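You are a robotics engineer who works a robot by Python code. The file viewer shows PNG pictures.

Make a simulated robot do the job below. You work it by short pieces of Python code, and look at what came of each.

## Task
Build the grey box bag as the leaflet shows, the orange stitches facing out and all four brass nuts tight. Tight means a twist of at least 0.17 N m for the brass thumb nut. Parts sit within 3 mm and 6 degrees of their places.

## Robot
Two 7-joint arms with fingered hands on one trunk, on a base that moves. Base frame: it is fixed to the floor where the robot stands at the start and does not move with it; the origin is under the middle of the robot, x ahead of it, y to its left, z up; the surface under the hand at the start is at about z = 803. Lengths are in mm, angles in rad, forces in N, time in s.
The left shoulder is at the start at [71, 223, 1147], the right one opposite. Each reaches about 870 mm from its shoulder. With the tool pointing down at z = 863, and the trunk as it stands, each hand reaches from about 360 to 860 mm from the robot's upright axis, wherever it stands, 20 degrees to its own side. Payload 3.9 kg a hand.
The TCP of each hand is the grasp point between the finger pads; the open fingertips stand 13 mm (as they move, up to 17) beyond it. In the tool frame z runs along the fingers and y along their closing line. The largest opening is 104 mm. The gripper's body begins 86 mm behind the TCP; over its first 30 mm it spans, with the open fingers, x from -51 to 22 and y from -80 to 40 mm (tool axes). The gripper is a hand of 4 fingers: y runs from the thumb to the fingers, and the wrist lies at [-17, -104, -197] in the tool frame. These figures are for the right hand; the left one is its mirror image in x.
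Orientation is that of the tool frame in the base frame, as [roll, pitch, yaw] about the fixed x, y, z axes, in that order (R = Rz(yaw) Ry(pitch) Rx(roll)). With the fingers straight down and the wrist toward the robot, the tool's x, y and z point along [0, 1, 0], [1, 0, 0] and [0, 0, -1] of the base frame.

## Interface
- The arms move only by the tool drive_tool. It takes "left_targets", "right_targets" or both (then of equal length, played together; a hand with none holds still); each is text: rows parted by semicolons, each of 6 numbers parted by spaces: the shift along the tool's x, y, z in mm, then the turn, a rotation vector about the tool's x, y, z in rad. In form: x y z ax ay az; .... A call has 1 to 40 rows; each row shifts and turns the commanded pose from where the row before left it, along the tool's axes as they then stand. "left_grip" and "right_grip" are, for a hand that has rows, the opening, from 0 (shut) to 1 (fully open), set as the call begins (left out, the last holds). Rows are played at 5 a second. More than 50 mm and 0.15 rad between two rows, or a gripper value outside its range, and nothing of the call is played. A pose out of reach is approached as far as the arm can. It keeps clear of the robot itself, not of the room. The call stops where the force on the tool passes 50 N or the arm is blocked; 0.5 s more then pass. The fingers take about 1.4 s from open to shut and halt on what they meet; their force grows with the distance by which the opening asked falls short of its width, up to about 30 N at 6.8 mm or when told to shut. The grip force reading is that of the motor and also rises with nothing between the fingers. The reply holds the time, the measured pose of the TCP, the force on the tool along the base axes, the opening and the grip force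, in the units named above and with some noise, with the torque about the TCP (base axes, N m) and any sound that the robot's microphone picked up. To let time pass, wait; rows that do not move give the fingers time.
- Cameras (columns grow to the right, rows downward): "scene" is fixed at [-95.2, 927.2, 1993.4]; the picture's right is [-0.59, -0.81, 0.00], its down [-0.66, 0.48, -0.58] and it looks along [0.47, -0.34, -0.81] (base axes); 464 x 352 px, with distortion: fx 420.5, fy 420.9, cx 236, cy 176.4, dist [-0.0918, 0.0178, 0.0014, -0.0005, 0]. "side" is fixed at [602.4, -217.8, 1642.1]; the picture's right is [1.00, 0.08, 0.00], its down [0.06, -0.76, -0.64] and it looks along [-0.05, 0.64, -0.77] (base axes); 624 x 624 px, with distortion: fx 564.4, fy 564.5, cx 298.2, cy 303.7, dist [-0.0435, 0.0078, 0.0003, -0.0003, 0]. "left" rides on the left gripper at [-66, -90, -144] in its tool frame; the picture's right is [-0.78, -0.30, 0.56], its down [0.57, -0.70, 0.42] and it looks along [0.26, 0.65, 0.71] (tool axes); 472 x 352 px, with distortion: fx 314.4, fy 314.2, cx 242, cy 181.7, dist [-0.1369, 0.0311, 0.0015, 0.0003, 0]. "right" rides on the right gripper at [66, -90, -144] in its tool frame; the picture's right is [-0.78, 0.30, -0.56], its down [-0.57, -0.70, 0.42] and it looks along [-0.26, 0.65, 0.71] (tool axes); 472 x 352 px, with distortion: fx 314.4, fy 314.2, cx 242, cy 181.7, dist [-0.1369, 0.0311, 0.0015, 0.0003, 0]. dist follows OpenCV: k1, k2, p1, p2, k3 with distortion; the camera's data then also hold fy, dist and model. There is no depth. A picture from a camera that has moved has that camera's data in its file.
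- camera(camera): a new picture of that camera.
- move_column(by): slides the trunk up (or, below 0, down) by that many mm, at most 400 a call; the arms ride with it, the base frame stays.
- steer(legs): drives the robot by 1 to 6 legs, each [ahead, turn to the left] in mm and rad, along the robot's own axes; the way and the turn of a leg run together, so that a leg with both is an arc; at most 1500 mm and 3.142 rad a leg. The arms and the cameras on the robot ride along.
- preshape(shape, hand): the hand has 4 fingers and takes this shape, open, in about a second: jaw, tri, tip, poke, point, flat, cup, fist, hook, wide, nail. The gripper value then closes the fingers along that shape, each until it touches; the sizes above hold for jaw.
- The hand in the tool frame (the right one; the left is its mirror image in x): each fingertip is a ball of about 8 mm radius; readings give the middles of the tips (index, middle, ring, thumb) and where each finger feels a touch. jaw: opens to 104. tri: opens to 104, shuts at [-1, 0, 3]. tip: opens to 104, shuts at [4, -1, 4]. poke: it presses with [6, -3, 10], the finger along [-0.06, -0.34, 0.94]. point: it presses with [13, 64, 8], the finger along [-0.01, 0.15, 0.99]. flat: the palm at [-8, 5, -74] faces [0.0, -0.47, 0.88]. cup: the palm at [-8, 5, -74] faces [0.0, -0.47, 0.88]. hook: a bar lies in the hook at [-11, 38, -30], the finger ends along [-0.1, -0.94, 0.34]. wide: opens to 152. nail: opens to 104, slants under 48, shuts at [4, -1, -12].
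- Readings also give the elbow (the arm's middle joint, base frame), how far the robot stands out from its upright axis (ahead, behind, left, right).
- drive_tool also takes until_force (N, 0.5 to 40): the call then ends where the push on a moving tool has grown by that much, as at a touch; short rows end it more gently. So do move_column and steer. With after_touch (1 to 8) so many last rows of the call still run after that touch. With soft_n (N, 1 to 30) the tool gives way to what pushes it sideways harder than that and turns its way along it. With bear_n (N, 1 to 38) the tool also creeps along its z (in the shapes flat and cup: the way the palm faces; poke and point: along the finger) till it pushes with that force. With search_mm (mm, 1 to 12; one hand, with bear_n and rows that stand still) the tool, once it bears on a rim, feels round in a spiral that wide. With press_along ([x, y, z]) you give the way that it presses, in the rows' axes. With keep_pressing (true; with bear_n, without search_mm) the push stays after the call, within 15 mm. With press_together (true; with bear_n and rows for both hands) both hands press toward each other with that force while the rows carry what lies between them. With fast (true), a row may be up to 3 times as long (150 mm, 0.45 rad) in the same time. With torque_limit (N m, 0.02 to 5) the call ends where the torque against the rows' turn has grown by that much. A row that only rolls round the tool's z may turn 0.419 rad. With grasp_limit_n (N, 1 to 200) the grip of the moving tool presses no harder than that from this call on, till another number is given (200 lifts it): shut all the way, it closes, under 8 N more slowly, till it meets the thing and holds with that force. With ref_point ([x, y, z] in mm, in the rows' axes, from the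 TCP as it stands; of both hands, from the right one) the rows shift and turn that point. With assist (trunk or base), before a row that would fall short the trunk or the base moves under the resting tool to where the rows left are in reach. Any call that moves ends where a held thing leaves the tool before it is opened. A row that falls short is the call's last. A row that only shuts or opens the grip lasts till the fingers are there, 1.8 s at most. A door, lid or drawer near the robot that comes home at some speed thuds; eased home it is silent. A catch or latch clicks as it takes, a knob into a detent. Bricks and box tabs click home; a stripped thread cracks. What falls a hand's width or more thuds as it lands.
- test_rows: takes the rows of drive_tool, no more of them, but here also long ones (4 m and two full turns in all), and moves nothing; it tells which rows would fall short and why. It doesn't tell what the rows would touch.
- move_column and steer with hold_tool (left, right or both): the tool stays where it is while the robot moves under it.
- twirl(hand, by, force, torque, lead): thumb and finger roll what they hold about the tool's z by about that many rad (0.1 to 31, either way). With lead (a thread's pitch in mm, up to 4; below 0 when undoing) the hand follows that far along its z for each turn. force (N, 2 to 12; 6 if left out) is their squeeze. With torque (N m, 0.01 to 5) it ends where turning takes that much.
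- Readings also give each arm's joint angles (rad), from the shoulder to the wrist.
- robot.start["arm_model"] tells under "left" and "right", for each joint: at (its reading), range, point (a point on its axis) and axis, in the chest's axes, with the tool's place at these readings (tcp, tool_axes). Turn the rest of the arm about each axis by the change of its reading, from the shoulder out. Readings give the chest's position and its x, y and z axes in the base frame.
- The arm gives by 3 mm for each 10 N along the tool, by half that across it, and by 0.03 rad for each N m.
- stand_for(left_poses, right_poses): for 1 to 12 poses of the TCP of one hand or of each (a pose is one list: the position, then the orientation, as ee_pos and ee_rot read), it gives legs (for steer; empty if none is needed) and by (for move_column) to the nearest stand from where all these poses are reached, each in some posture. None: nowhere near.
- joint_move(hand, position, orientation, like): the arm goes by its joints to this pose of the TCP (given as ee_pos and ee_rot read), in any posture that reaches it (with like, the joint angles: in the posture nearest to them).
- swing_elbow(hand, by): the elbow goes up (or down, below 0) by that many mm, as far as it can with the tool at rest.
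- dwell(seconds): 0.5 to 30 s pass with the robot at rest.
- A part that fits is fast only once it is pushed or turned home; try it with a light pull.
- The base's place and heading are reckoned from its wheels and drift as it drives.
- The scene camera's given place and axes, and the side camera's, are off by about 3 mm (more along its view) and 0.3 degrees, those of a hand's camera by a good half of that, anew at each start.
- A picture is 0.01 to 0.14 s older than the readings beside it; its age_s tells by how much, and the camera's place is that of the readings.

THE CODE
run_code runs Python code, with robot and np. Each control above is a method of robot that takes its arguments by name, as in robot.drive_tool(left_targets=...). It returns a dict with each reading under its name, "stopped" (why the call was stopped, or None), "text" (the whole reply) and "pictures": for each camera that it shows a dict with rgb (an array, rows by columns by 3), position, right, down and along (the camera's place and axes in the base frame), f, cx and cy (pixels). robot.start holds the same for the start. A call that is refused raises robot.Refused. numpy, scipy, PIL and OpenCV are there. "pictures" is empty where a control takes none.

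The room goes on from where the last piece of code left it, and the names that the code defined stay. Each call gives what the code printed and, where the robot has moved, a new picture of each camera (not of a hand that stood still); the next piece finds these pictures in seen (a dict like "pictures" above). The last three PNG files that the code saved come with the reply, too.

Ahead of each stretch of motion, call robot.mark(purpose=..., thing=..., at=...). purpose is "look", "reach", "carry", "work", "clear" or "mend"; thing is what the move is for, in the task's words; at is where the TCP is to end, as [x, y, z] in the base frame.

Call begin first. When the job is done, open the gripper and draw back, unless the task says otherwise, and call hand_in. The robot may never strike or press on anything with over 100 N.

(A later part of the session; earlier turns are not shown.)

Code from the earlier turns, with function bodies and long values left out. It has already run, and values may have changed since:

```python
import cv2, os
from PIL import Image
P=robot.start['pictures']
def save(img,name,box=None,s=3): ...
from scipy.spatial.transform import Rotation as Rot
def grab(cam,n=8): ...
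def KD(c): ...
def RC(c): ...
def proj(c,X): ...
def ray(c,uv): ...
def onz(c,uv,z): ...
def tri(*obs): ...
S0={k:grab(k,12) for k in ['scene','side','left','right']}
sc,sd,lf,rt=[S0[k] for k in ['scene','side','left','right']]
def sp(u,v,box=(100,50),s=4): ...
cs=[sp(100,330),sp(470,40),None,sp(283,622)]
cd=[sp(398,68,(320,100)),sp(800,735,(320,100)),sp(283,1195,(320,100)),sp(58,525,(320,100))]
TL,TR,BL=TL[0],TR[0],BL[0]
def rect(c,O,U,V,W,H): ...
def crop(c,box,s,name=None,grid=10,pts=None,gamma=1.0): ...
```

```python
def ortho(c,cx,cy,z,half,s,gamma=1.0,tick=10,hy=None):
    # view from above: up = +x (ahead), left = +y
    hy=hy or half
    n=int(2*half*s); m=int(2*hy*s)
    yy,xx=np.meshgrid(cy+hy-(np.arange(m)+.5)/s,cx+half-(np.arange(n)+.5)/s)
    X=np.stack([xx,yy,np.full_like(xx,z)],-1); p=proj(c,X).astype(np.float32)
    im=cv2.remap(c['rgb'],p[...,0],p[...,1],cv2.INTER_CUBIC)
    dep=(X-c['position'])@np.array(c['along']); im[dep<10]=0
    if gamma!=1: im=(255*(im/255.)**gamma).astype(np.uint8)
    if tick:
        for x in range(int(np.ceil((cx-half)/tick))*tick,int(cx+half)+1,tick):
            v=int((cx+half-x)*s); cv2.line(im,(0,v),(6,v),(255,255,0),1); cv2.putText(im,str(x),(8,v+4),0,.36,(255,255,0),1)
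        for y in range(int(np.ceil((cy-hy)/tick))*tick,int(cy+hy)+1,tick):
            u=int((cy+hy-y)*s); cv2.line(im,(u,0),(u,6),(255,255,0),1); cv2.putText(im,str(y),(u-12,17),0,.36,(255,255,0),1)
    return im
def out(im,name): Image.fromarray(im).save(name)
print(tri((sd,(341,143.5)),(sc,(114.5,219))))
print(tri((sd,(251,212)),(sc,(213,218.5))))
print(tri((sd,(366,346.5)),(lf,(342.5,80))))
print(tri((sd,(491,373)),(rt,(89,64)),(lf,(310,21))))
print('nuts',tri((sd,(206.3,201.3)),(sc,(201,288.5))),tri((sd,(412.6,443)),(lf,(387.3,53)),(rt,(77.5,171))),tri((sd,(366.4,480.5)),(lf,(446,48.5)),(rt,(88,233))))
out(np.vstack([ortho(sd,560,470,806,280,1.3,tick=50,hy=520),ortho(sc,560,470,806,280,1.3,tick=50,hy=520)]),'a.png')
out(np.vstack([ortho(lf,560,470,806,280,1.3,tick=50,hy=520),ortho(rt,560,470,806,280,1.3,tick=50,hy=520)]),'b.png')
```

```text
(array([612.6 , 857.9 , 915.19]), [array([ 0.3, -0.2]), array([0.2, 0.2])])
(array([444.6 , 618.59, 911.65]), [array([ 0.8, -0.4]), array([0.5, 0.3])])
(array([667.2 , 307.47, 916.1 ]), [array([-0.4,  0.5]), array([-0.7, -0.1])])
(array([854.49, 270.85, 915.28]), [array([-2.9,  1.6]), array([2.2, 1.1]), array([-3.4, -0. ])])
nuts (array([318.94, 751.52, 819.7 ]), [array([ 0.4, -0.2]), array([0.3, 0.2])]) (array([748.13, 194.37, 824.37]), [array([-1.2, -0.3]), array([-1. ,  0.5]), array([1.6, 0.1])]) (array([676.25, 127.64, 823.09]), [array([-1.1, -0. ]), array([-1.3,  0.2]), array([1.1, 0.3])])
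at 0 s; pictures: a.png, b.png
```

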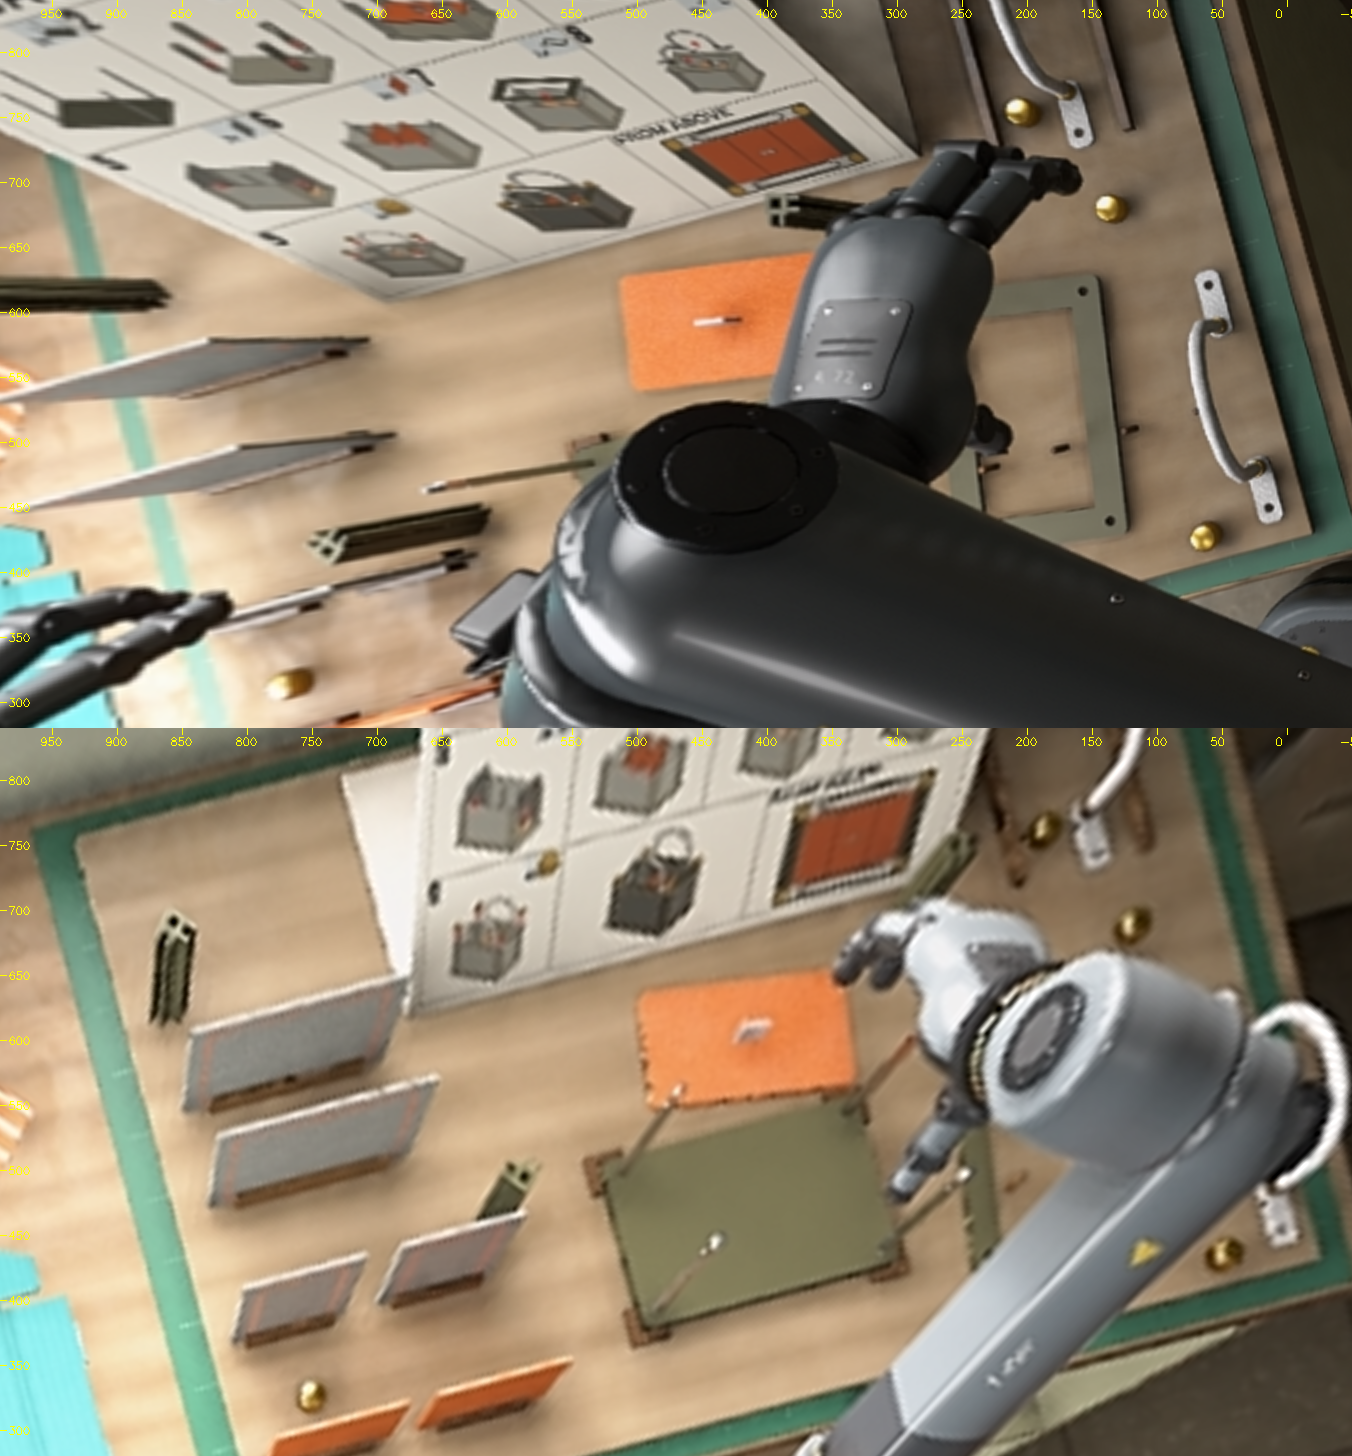

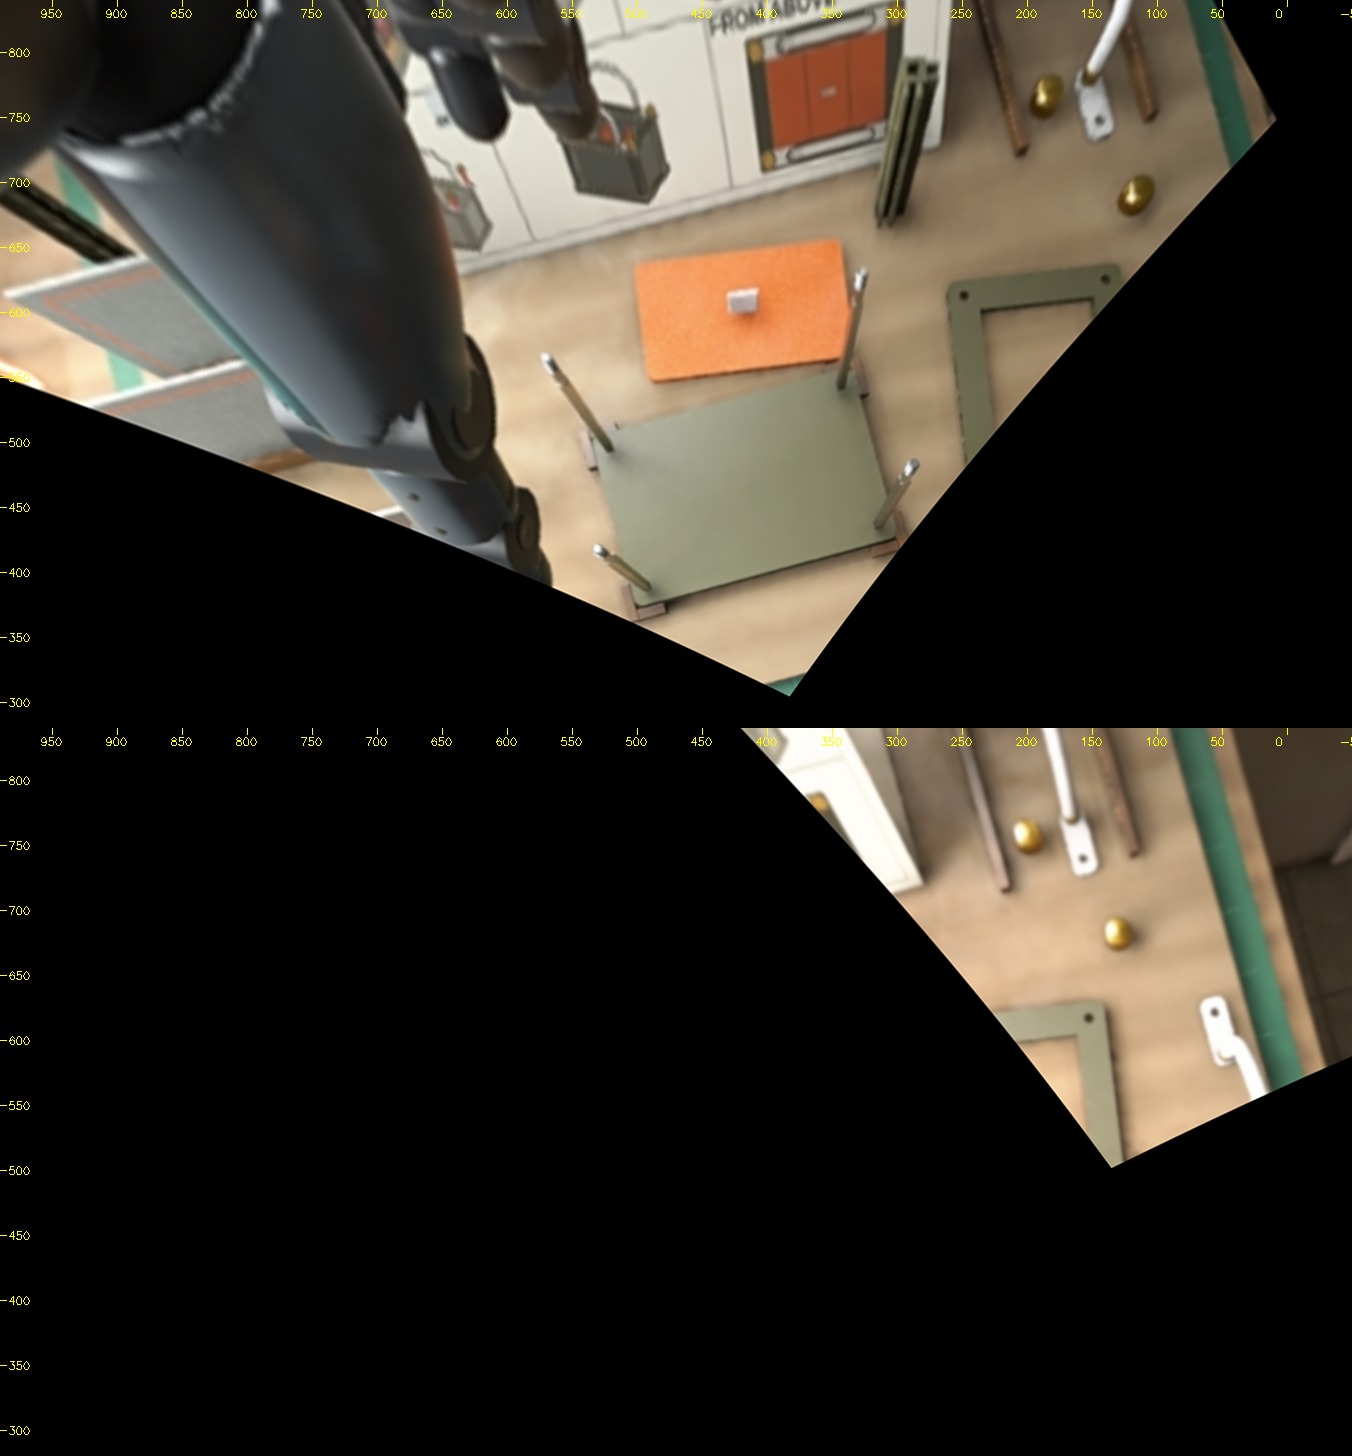

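```python
def tile(ims,cols):
    h=max(i.shape[0] for i in ims); w=max(i.shape[1] for i in ims)
    rows=-(-len(ims)//cols); o=np.zeros((rows*h,cols*w,3),np.uint8)
    for k,i in enumerate(ims): o[k//cols*h:k//cols*h+i.shape[0],k%cols*w:k%cols*w+i.shape[1]]=i
    return o
posts=[(612.6,857.9),(444.6,618.6),(667.2,307.5),(854.5,270.8)]
ims=[ortho(sd,x,y,914,25,7,gamma=.7) for x,y in posts]+[ortho(c,x,y,914,25,7,gamma=.7) for c,(x,y) in zip((sc,sc,lf,rt),posts)]
out(tile(ims,4),'a.png')
out(tile([crop(sd,(325,132,360,190),12,gamma=.6),crop(sd,(235,200,275,258),12,gamma=.6),crop(sd,(350,335,385,380),12,gamma=.6),crop(sd,(462,360,505,418),12,gamma=.6),crop(lf,(325,68,375,128),11,gamma=.6),crop(rt,(62,52,107,112),11,gamma=.6)],3),'b.png')
crop(lf,(250,125,472,352),6,'c.png')
```

```text
at 0 s; pictures: a.png, b.png, c.png
```

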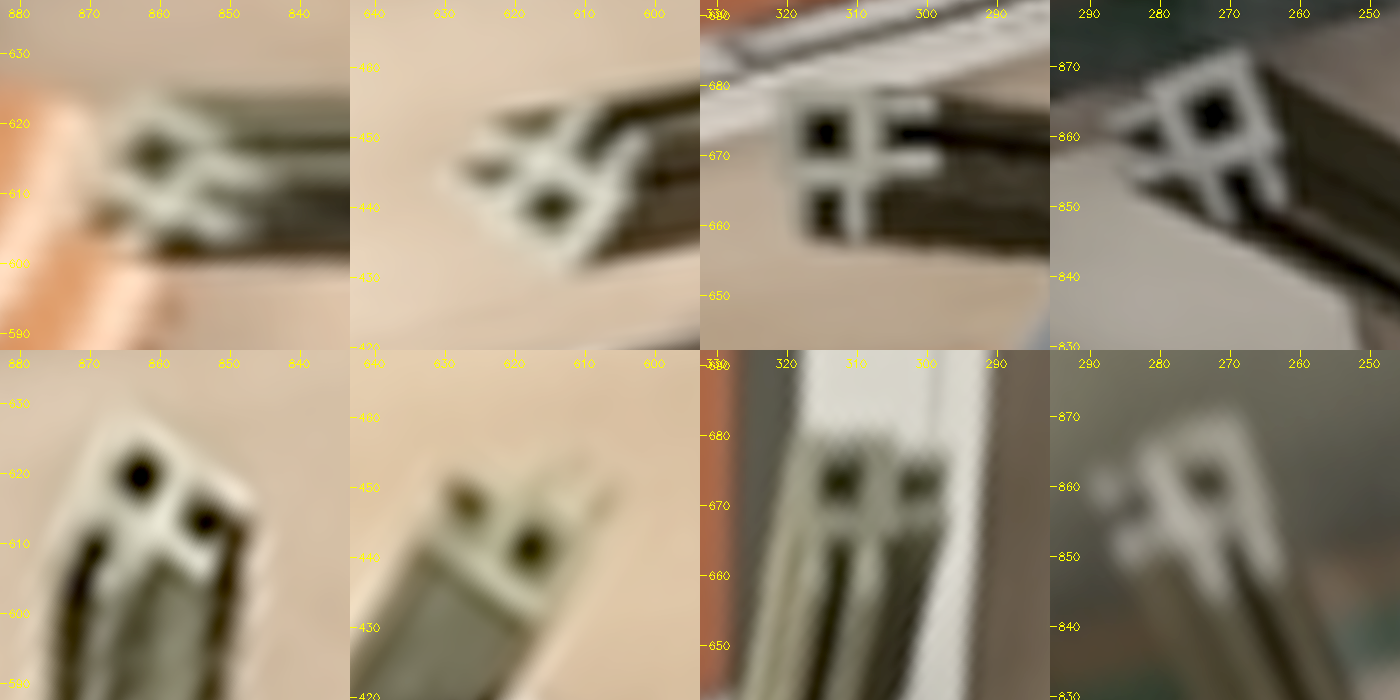

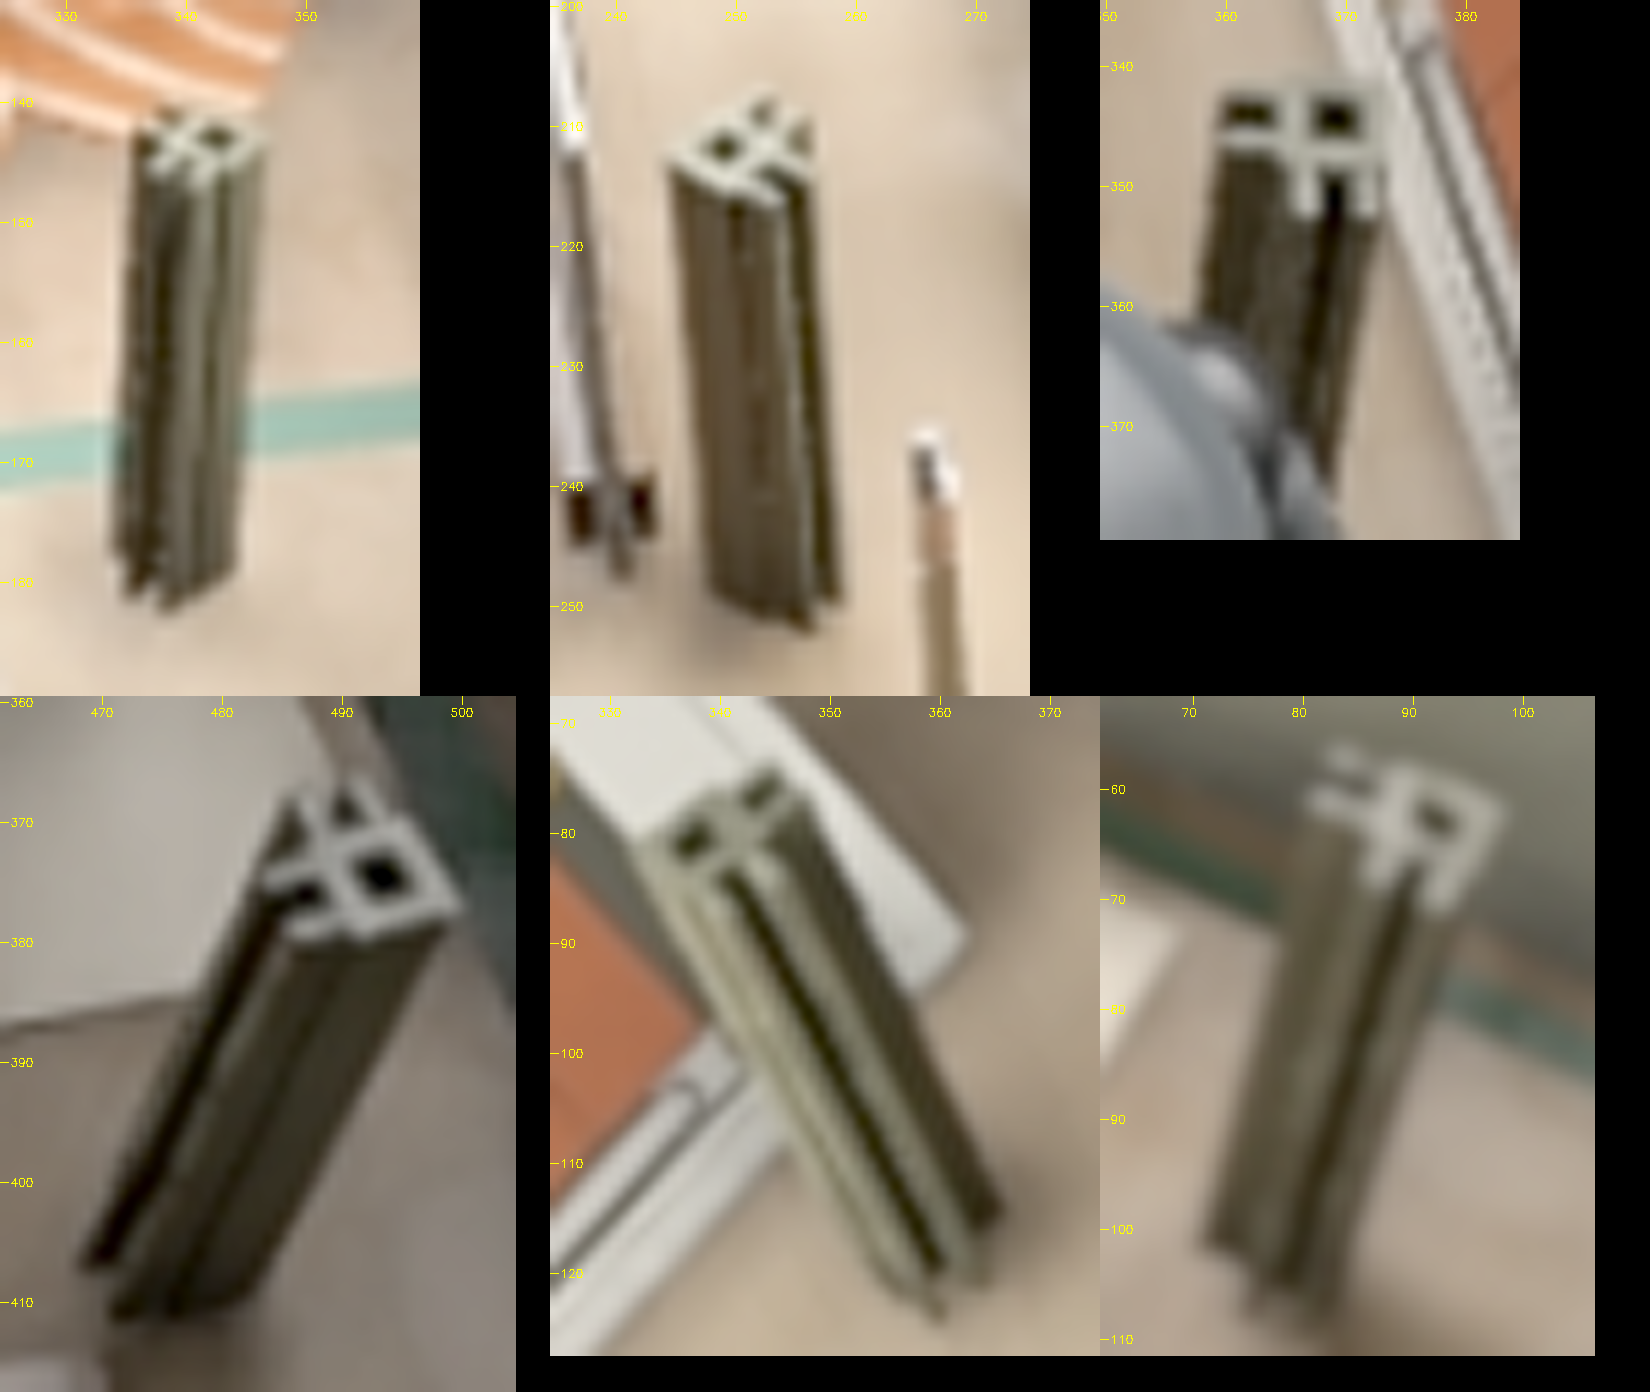

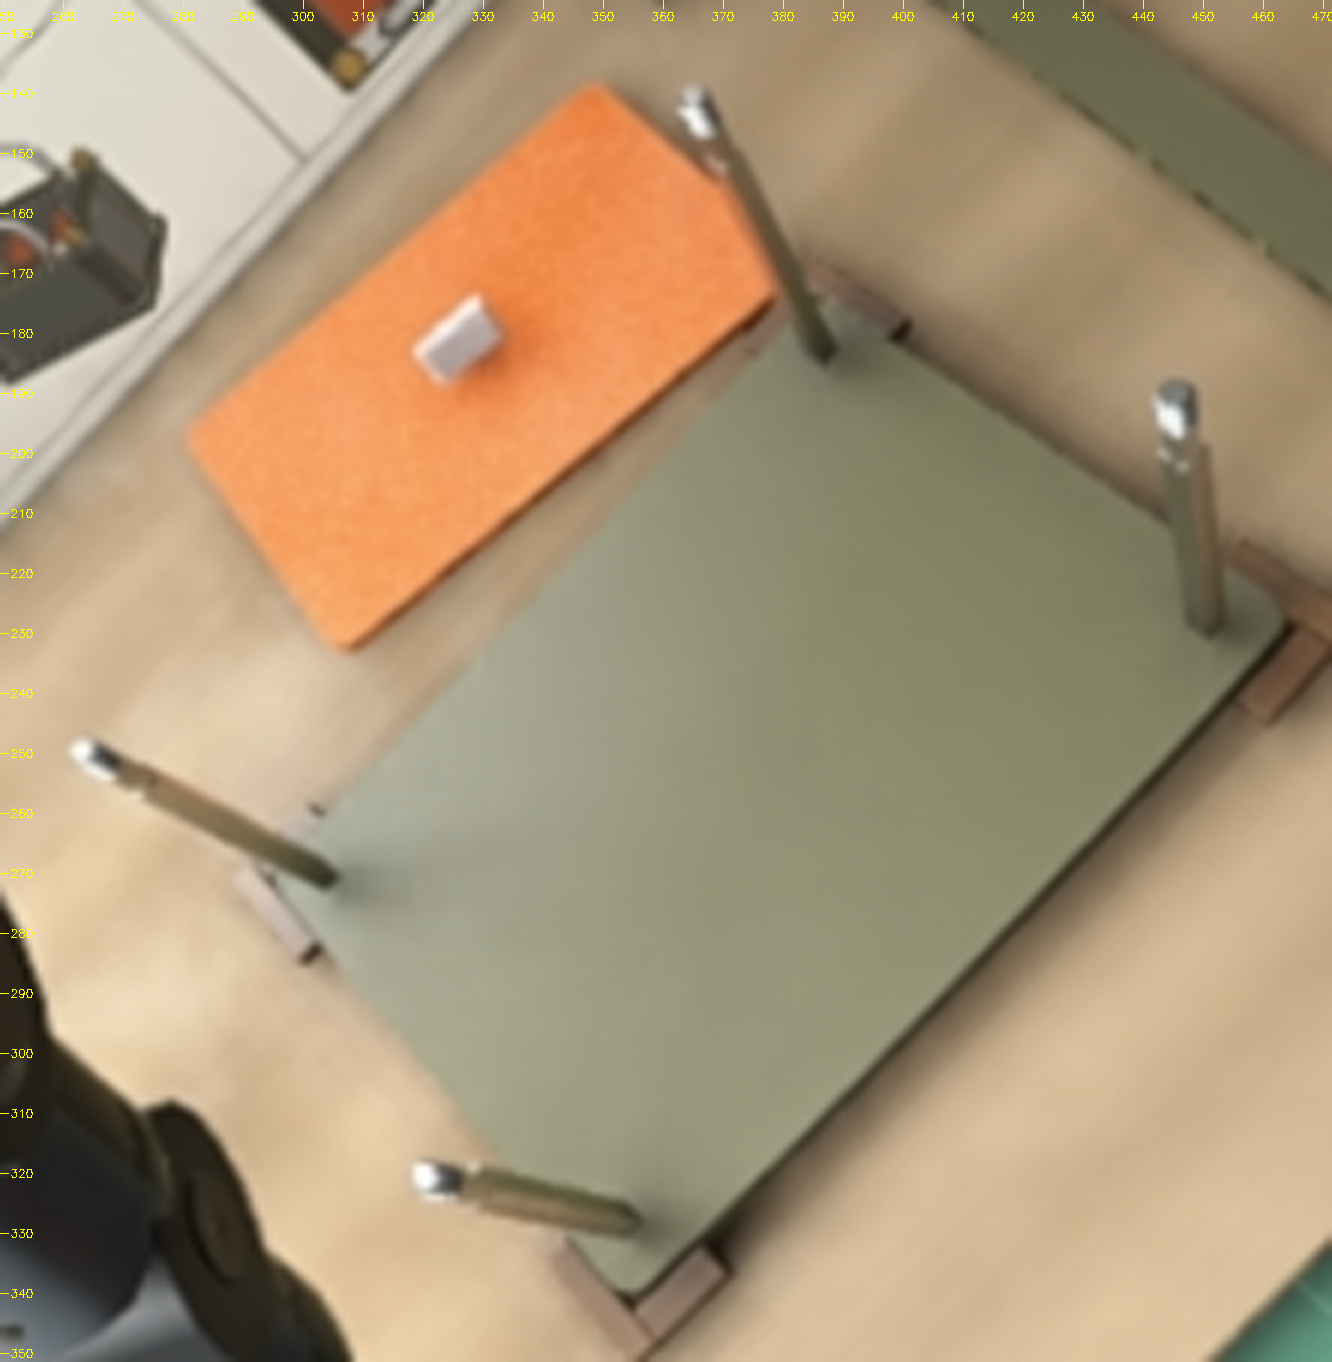

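```python
crop(sc,(205,135,320,240),11,'a.png')
out(tile([crop(lf,(330,0,472,140),6),crop(rt,(0,90,150,352),4)],2),'b.png')
crop(sc,(225,75,380,190),9,'c.png')
```

```text
at 0 s; pictures: a.png, b.png, c.png
```

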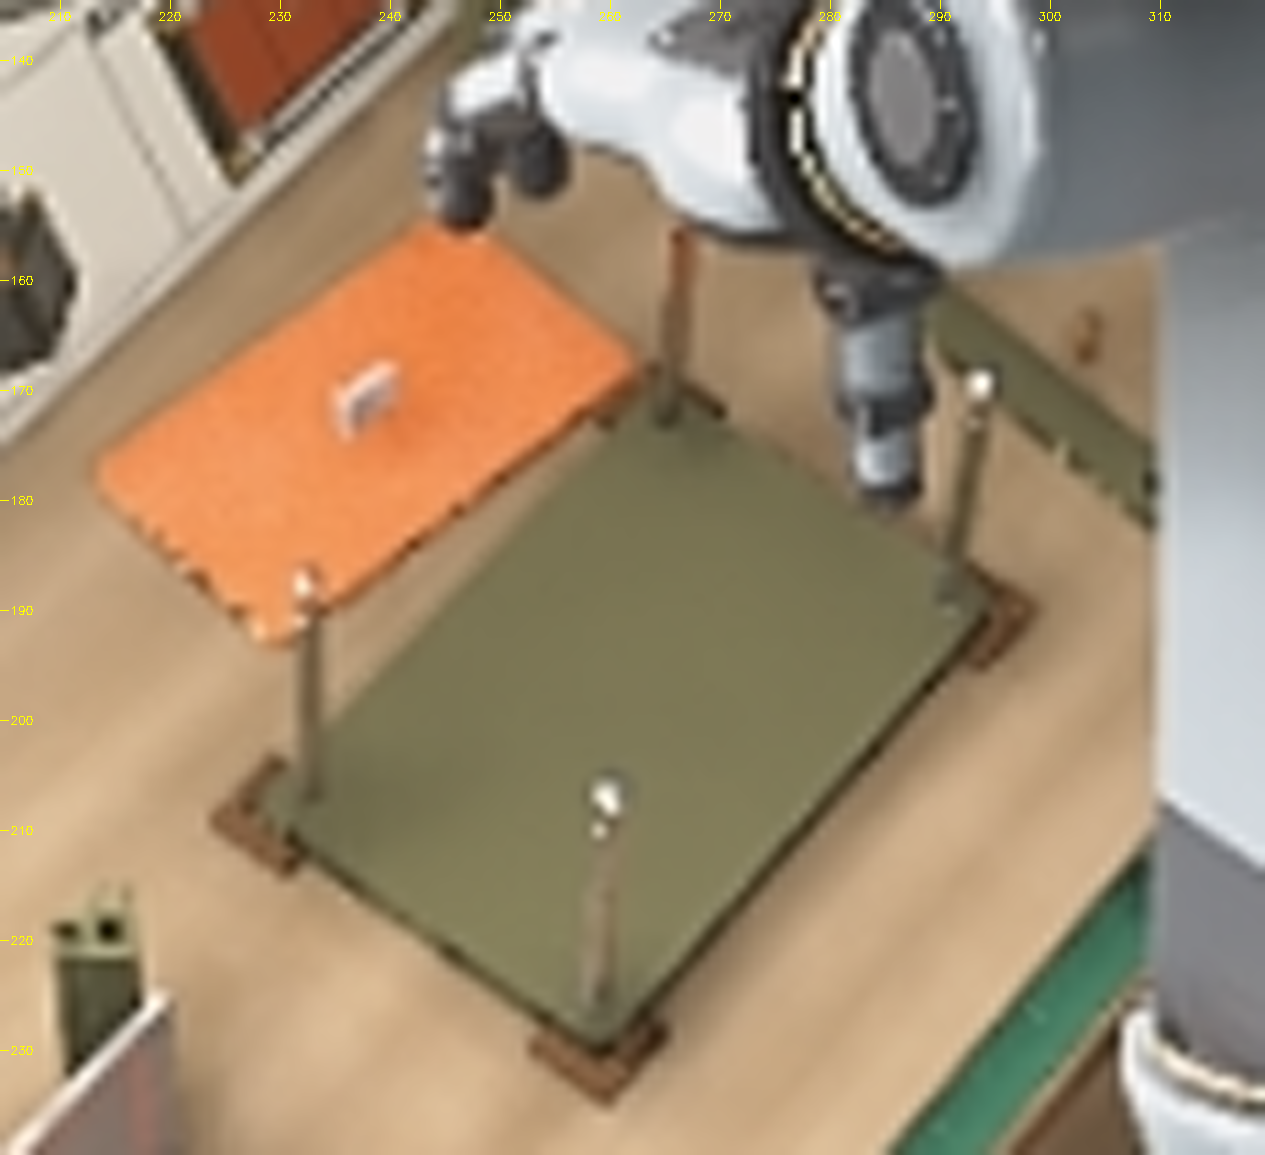

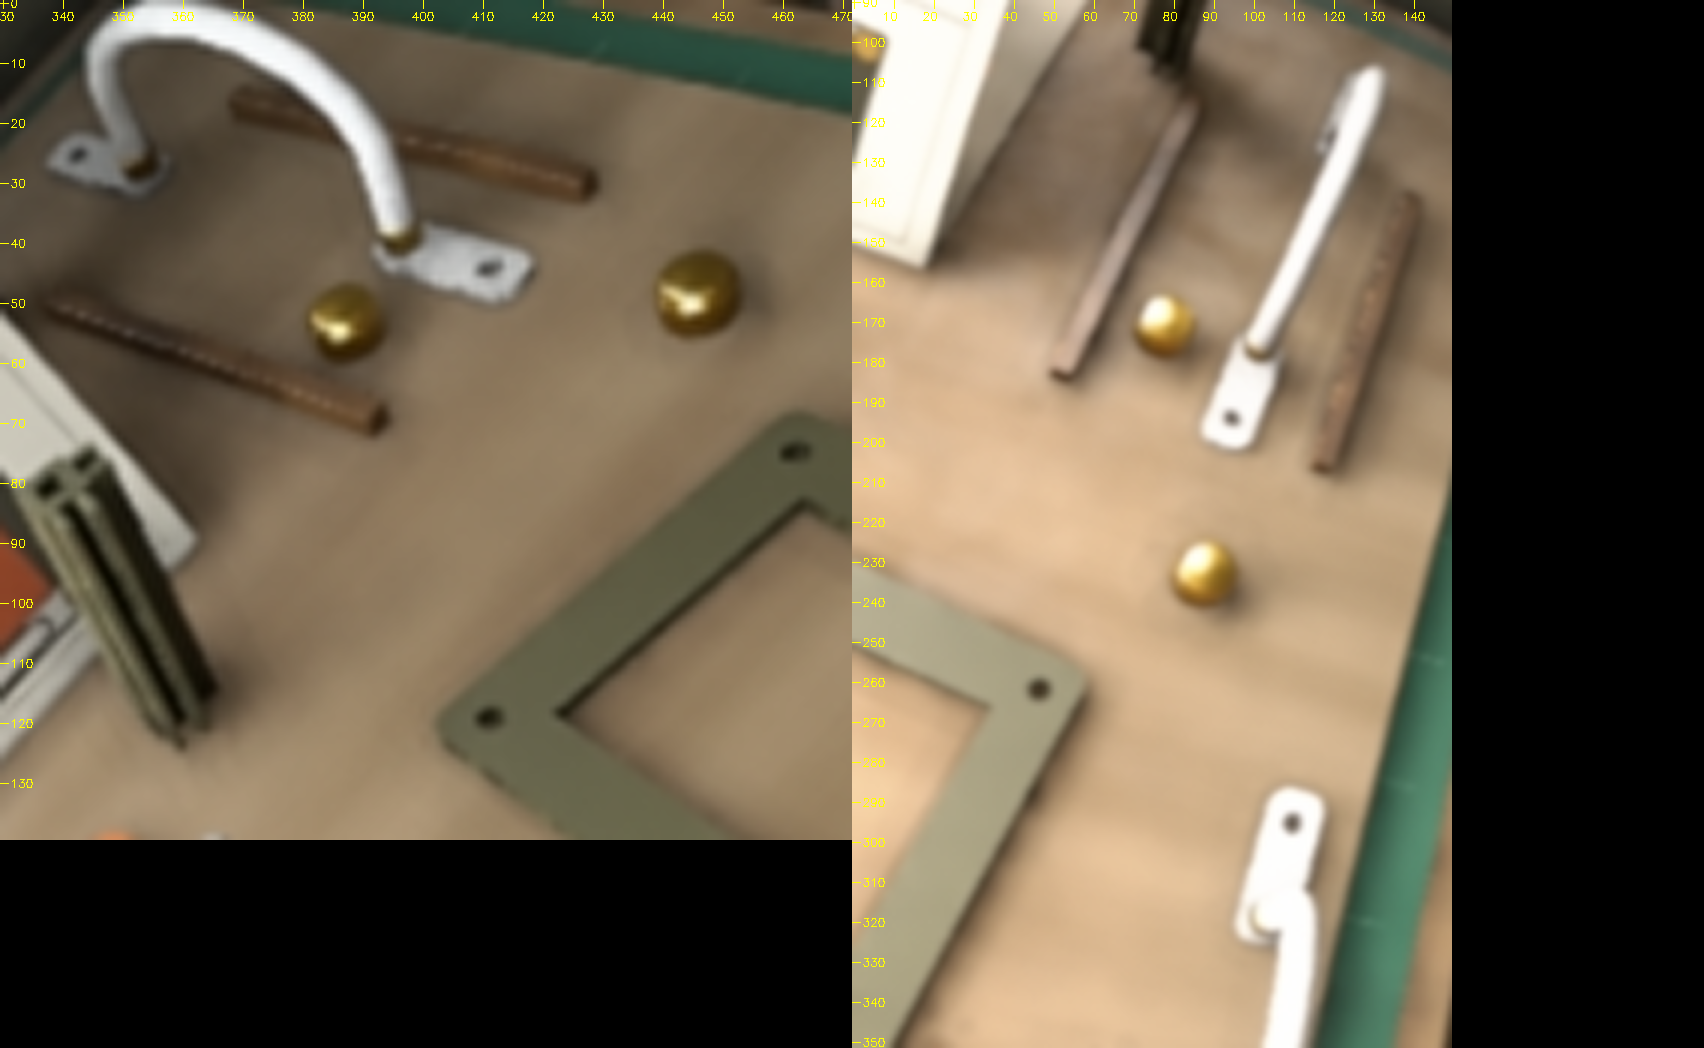

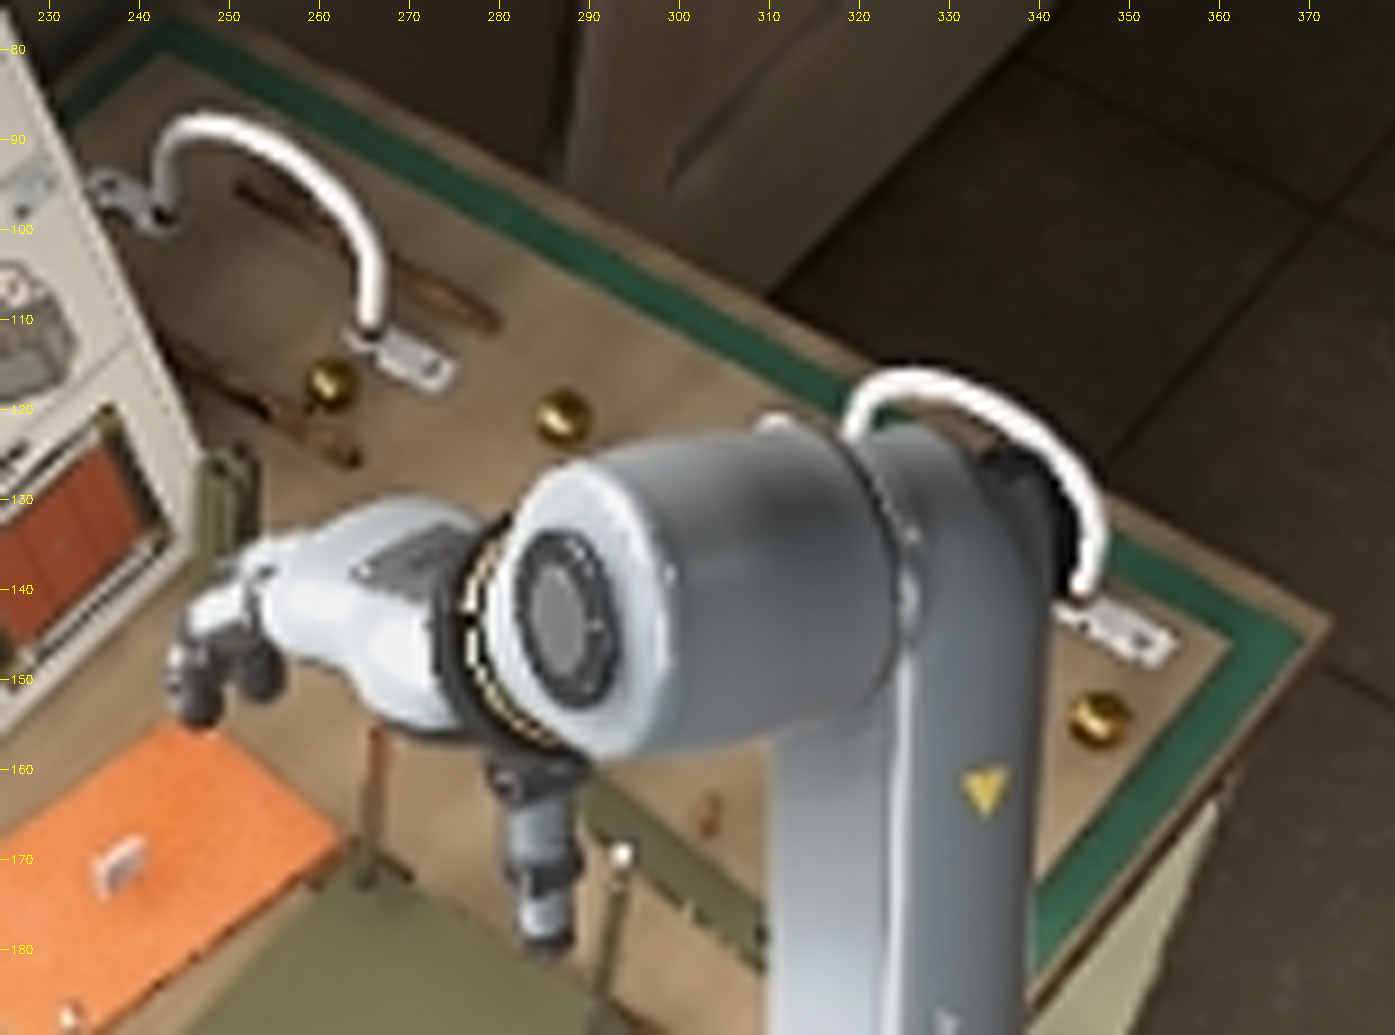

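```python
from scipy.optimize import least_squares
def blob(c,uv,r=3,dark=True):
    g=c['rgbf'].mean(2) if 'rgbf' in c else c['rgb'].astype(float).mean(2)
    uv=np.array(uv,float)
    for it in range(4):
        u0,v0=np.round(uv).astype(int); R=int(np.ceil(r))+1
        vv,uu=np.mgrid[v0-R:v0+R+1,u0-R:u0+R+1]; p=g[vv,uu]; m=np.hypot(uu-uv[0],vv-uv[1])<=r
        if not dark: p=-p
        lo=p[m].min(); hi=np.percentile(p[m],75); w=np.clip(lo+.75*(hi-lo)-p,0,None)*m
        uv=np.array([(w*uu).sum(),(w*vv).sum()])/w.sum()
    return uv
O={}
def ob(n,cam,uv,r=0,s=.5):
    if r: uv=blob(S0[cam],uv,r); s=.25
    O.setdefault(n,[]).append((cam,np.array(uv,float),s))
ob('rim_fr','side',(325.8,463.8),3.5);ob('rim_fr','left',(462,75),3.5);ob('rim_fr','right',(46.3,261.8),4)
ob('rim_nr','side',(211.8,467.8),3.5);ob('rim_fl','left',(411,119),3.5)
ob('hF_n','side',(403.7,467.6),3.2);ob('hF_n','left',(411,44.3),2.6);ob('hF_n','right',(94.5,193.8),3.2);ob('hF_n','scene',(272.4,115.5))
ob('hF_f','side',(509.8,447.2),3.2);ob('hF_f','left',(342.6,25.3),2.4);ob('hF_f','scene',(237,95.3))
ob('hN_f','side',(325.7,526.3),3.5);ob('hN_f','right',(109.6,295),3.6)
ob('hN_n','side',(203.8,549.2),3.5);ob('hN_n','scene',(351.5,145.8))
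ob('n1','side',(206.3,201.3));ob('n1','scene',(200.9,288.4))
ob('n2','side',(412.6,443.3));ob('n2','left',(387.2,53.2));ob('n2','right',(77.7,170.8));ob('n2','scene',(261.4,117.3))
ob('n3','side',(366.4,480.7));ob('n3','left',(446,48.4));ob('n3','right',(87.8,232.9));ob('n3','scene',(287.2,121))
ob('n4','side',(195.2,514.6));ob('n4','scene',(346.8,154.5))
ob('pA','side',(342.2,142.9));ob('pA','scene',(112.3,218.5))
ob('pB','side',(248.9,211.8));ob('pB','scene',(214.4,218.9))
ob('pC','side',(369,344.2),s=.3);ob('pC','left',(337.2,80.8),s=.3)
ob('pD','side',(493.1,374.4),s=.3);ob('pD','right',(91.9,62.7),s=.3)
ob('tFL','side',(266,237.2));ob('tFL','left',(263.3,249.5));ob('tFL','scene',(232.3,187))
ob('tNL','left',(320.8,320.5));ob('tNL','scene',(259.7,206.3))
ob('tNR','left',(445.4,190.8));ob('tNR','scene',(293.8,169))
ob('tFR','left',(365,141))
ob('bFL','side',(268.8,280.5));ob('bFL','left',(304,271));ob('bFL','scene',(232.9,206.7))
ob('bNL','left',(354.3,328.3));ob('bNL','scene',(258.8,225.8))
ob('bNR','left',(450.8,228.5));ob('bNR','scene',(291,188.3))
ob('bFR','left',(386.7,183));ob('bFR','scene',(265.2,172.3))
ob('lin_fl','side',(340.3,293),s=.8);ob('lin_fl','left',(280,197),s=.8);ob('lin_fl','scene',(212.5,177),s=.8)
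ob('lin_nl','side',(295.3,294.3),s=.8);ob('lin_nl','left',(306.7,234.3),s=.8);ob('lin_nl','scene',(229,193.8),s=.8)
ob('brd_nr','side',(185.5,572.3),s=.8);ob('brd_nr','scene',(361.7,145.7),s=.8)
def adj(c,d):
    c=dict(c); R=Rot.from_rotvec(d[3:]).as_matrix()
    c['position']=c['position']+d[:3]
    for k in('right','down','along'): c[k]=R@c[k]
    return c
names=[n for n in O if len(O[n])>1]; cams=['scene','side','left','right']
X0=np.array([tri(*[(S0[c],uv) for c,uv,s in O[n]])[0] for n in names])
sig={'scene':(3,.005),'side':(3,.005),'left':(1.8,.003),'right':(1.8,.003)}
def res(p):
    D=p[:24].reshape(4,6); X=p[24:].reshape(-1,3); C={k:adj(S0[k],D[i]) for i,k in enumerate(cams)}
    r=[(proj(C[c],X[i])-uv)/s for i,n in enumerate(names) for c,uv,s in O[n]]
    r+=[np.r_[D[i,:3]/sig[k][0],D[i,3:]/sig[k][1]] for i,k in enumerate(cams)]
    ix=names.index
    for g in (['hF_n','hF_f','hN_f','hN_n'],['n1','n2','n3','n4'],['pA','pB','pC','pD'],['tFL','tNL','tNR'],['bFL','bNL','bNR','bFR']):
        z=X[[ix(n) for n in g],2]; r.append((z-z.mean())/.2)
    for k in('FL','NL','NR'): r.append((X[ix('t'+k),:2]-X[ix('b'+k),:2])/.3)
    return np.concatenate(r)
s=least_squares(res,np.r_[np.zeros(24),X0.ravel()],x_scale='jac')
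D=s.x[:24].reshape(4,6);X=s.x[24:].reshape(-1,3);print(D*[1,1,1,57.3,57.3,57.3],np.sqrt(np.mean(s.fun**2)))
C0={k:adj(S0[k],D[i]) for i,k in enumerate(cams)};W={n:X[i] for i,n in enumerate(names)}
for n in names: print(n,W[n],[np.round(proj(C0[c],W[n])-uv,1).tolist() for c,uv,_ in O[n]])
for n,m in(('rim_nr','rim_fr'),('rim_fl','rim_fr'),('tFR','tFL')):
    W[n]=onz(C0[O[n][0][0]],O[n][0][1],W[m][2]);print(n,W[n])
for a,b in(('tFL','tFR'),('tNL','tNR'),('tFL','tNL'),('tFR','tNR'),('hF_n','hF_f'),('hN_n','hN_f'),('rim_fr','rim_nr'),('rim_fr','rim_fl')):
    d=W[a]-W[b];print(a,b,np.linalg.norm(d[:2]).round(1),np.degrees(np.arctan2(d[1],d[0])).round(2))
```

```text
[[-0.12 -2.23 -0.31 -0.07  0.09  0.2 ]
 [-0.07  0.26  1.67 -0.07  0.1  -0.15]
 [-0.69  1.29 -0.66  0.11 -0.07  0.11]
 [ 0.76 -0.59  0.17 -0.02 -0.05 -0.2 ]] 0.45044722349244193
rim_fr [615.17 150.46 819.97] [[0.1, 0.1], [0.1, -0.0], [-0.1, -0.1]]
hF_n [735.34 154.11 818.01] [[-0.1, -0.0], [-0.1, 0.0], [0.1, -0.0], [-0.2, 0.0]]
hF_f [904.9  199.68 818.03] [[-0.0, 0.0], [-0.0, 0.0], [-0.2, -0.1]]
hN_f [619.51  55.95 818.02] [[-0.0, 0.0], [-0.0, -0.0]]
hN_n [450.29  10.62 818.01] [[-0.0, -0.0], [-0.0, -0.3]]
n1 [318.95 750.3  820.84] [[-0.2, 0.1], [-0.2, -0.1]]
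n2 [750.49 194.97 820.84] [[0.1, -0.2], [-0.1, 0.1], [0.2, 0.2], [0.1, -0.1]]
n3 [677.54 127.89 820.84] [[-0.1, -0.0], [-0.3, -0.2], [0.0, 0.2], [0.0, 0.2]]
n4 [429.25  57.24 820.85] [[-0.1, 0.0], [-0.2, 0.0]]
pA [616.46 861.63 913.68] [[0.2, -0.0], [0.2, 0.2]]
pB [440.35 615.87 913.68] [[0.0, 0.1], [-0.0, 0.1]]
pC [673.22 315.22 913.67] [[0.1, -0.2], [0.2, 0.0]]
pD [862.98 271.99 913.67] [[-0.0, -0.1], [0.1, 0.0]]
tFL [486.76 517.93 942.2 ] [[0.2, -0.3], [0.5, 0.4], [0.0, -0.2]]
tNL [384.26 490.06 942.17] [[0.0, 0.3], [0.7, -0.4]]
tNR [430.17 320.54 942.16] [[0.0, -0.0], [0.7, -0.5]]
bFL [486.65 517.89 825.41] [[0.0, 0.1], [-0.2, -0.4], [-0.3, 0.3]]
bNL [384.14 490.   825.39] [[-0.3, -0.1], [-0.2, -0.5]]
bNR [430.15 320.45 825.44] [[-0.1, -0.2], [-0.5, 1.0]]
bFR [533.05 347.47 825.42] [[-0.0, -0.2], [-0.0, 0.5]]
lin_fl [627.07 501.72 818.75] [[-0.1, 0.1], [-0.2, -0.1], [0.2, 0.1]]
lin_nl [539.92 492.09 816.44] [[-0.4, 0.8], [-1.0, 0.1], [0.6, -0.3]]
brd_nr [429.75 -21.08 815.69] [[-0.1, 0.0], [-0.3, -0.1]]
rim_nr [441.05 130.6  819.97]
rim_fl [603.07 255.66 819.97]
tFR [533.13 348.21 942.2 ]
tFL tFR 175.9 105.28
tNL tNR 175.6 105.15
tFL tNL 106.2 15.21
tFR tNR 106.6 15.04
hF_n hF_f 175.6 -164.96
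hN_n hN_f 175.2 -165.0
rim_fr rim_nr 175.2 6.51
rim_fr rim_fl 105.9 -83.44
at 0 s; pictures: none, as the robot has not moved
```

```python
BC=np.mean([W['t'+k] for k in('FL','FR','NL','NR')],0)[:2]; BA=np.radians(15.15)
def Rz(a): return Rot.from_euler('z',a).as_matrix()
def toB(X): X=np.asarray(X,float); return (X-np.r_[BC,0])@Rz(BA)
def frB(X): return np.asarray(X,float)@Rz(BA).T+np.r_[BC,0]
print(BC,'robot in board frame',toB([0,0,0]))
for n in W: print(n,toB(W[n]))
csc,csd=C0['scene'],C0['side']
for n,a,b in [('LW1 right top',(323.5,189.5),(166,200.5)),('LW1 left top',(308,145),(128.3,235.3)),('LW2 right top',(287.5,193.5),(184.5,213)),('LW2 left top',(274.3,148.5),(146.2,250.3)),('SW1 right top',(236.5,212),(219.3,224.8))]:
    X,e=tri((csd,a),(csc,b));print(n,toB(X),e)
for n,p in [('SW1 l',(199,246.3)),('SW2 r',(193,253)),('SW2 l',(171,276.3))]: print(n,toB(onz(csc,p,913)))
for n,p in [('D1 r',(249.7,245.3)),('D1 l',(227.3,269.3)),('D2 r',(223,275.3)),('D2 l',(199.5,302.3))]: print(n,toB(onz(csc,p,900)),toB(onz(csc,p,890)))
for n,p in [('D1 l bottom',(228.7,279.3)),('D2 l bottom',(201.5,310.3)),('SW1 lb',(202,260.3)),('SW2 lb',(176,289)),('LW2 lb',(153,265))]: print(n,toB(onz(csc,p,815.5)))
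print('counter corner',toB(onz(csc,(373,143.5),803)),toB(onz(csd,(171,618),803)),toB(onz(csd,(590,528),803)))
print('leaflet',toB(TL),toB(TR),toB(BL))
save(sc['rgb'],'a.png',(200,150,464,352),5)
save(sd['rgb'],'b.png',None,2)
```

```text
[458.58 419.18] robot in board frame [-552.19 -284.77    0.  ]
rim_fr [  80.92 -300.31  819.97]
hF_n [ 197.87 -328.19  818.01]
hF_f [ 373.44 -328.52  818.03]
hN_f [  60.41 -392.67  818.02]
hN_n [-114.77 -392.2   818.01]
n1 [-48.24 356.1  820.84]
n2 [ 223.17 -292.71  820.84]
n3 [ 135.23 -338.39  820.84]
n4 [-122.9  -341.69  820.85]
pA [268.03 385.81 913.68]
pB [ 33.81 194.62 913.68]
pC [ 180.01 -156.45  913.67]
pD [ 351.88 -247.76  913.67]
tFL [ 53.01  87.95 942.2 ]
tNL [-53.21  87.83 942.17]
tNR [-53.2  -87.79 942.16]
bFL [ 52.89  87.94 825.41]
bNL [-53.34  87.81 825.39]
bNR [-53.24 -87.87 825.44]
bFR [ 53.15 -88.69 825.42]
lin_fl [184.21  35.63 818.75]
lin_nl [ 97.57  49.11 816.44]
brd_nr [-142.89 -417.43  815.69]
rim_nr [ -92.34 -273.98  819.97]
rim_fl [  96.73 -195.6   819.97]
tFR [ 53.41 -87.99 942.2 ]
LW1 right top [192.03 237.88 910.32] [array([-0.3,  0.2]), array([-0.1, -0.1])]
LW1 left top [191.32 392.92 912.96] [array([-0.1,  0.1]), array([-0.1, -0.1])]
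LW2 right top [116.89 235.39 913.36] [array([-0.3,  0.2]), array([-0.2, -0.1])]
LW2 left top [116.13 393.05 913.83] [array([ 0., -0.]), array([0., 0.])]
SW1 right top [ 10.11 199.91 912.87] [array([ 0.1, -0. ]), array([0.1, 0. ])]
SW1 l [  9.81 288.88 913.  ]
SW2 r [  8.98 314.93 913.  ]
SW2 l [  8.55 403.94 913.  ]
D1 r [-95.57 190.49 900.  ] [-92.76 186.44 890.  ]
D1 l [-92.8  287.33 900.  ] [-89.96 284.17 890.  ]
D2 r [-94.92 308.3  900.  ] [-92.11 305.33 890.  ]
D2 l [-95.67 405.75 900.  ] [-92.86 403.67 890.  ]
D1 l bottom [-92.16 282.13 815.5 ]
D2 l bottom [-91.77 401.87 815.5 ]
SW1 lb [  8.84 286.74 815.5 ]
SW2 lb [  7.2  402.19 815.5 ]
LW2 lb [112.54 391.99 815.5 ]
counter corner [-169.14 -465.92  803.  ] [-167.53 -468.55  803.  ] [ 444.47 -466.61  803.  ]
leaflet [ 358.83  208.56 1078.32] [ 361.08 -207.97 1078.  ] [214.63 209.46 821.13]
at 0 s; pictures: a.png, b.png
```

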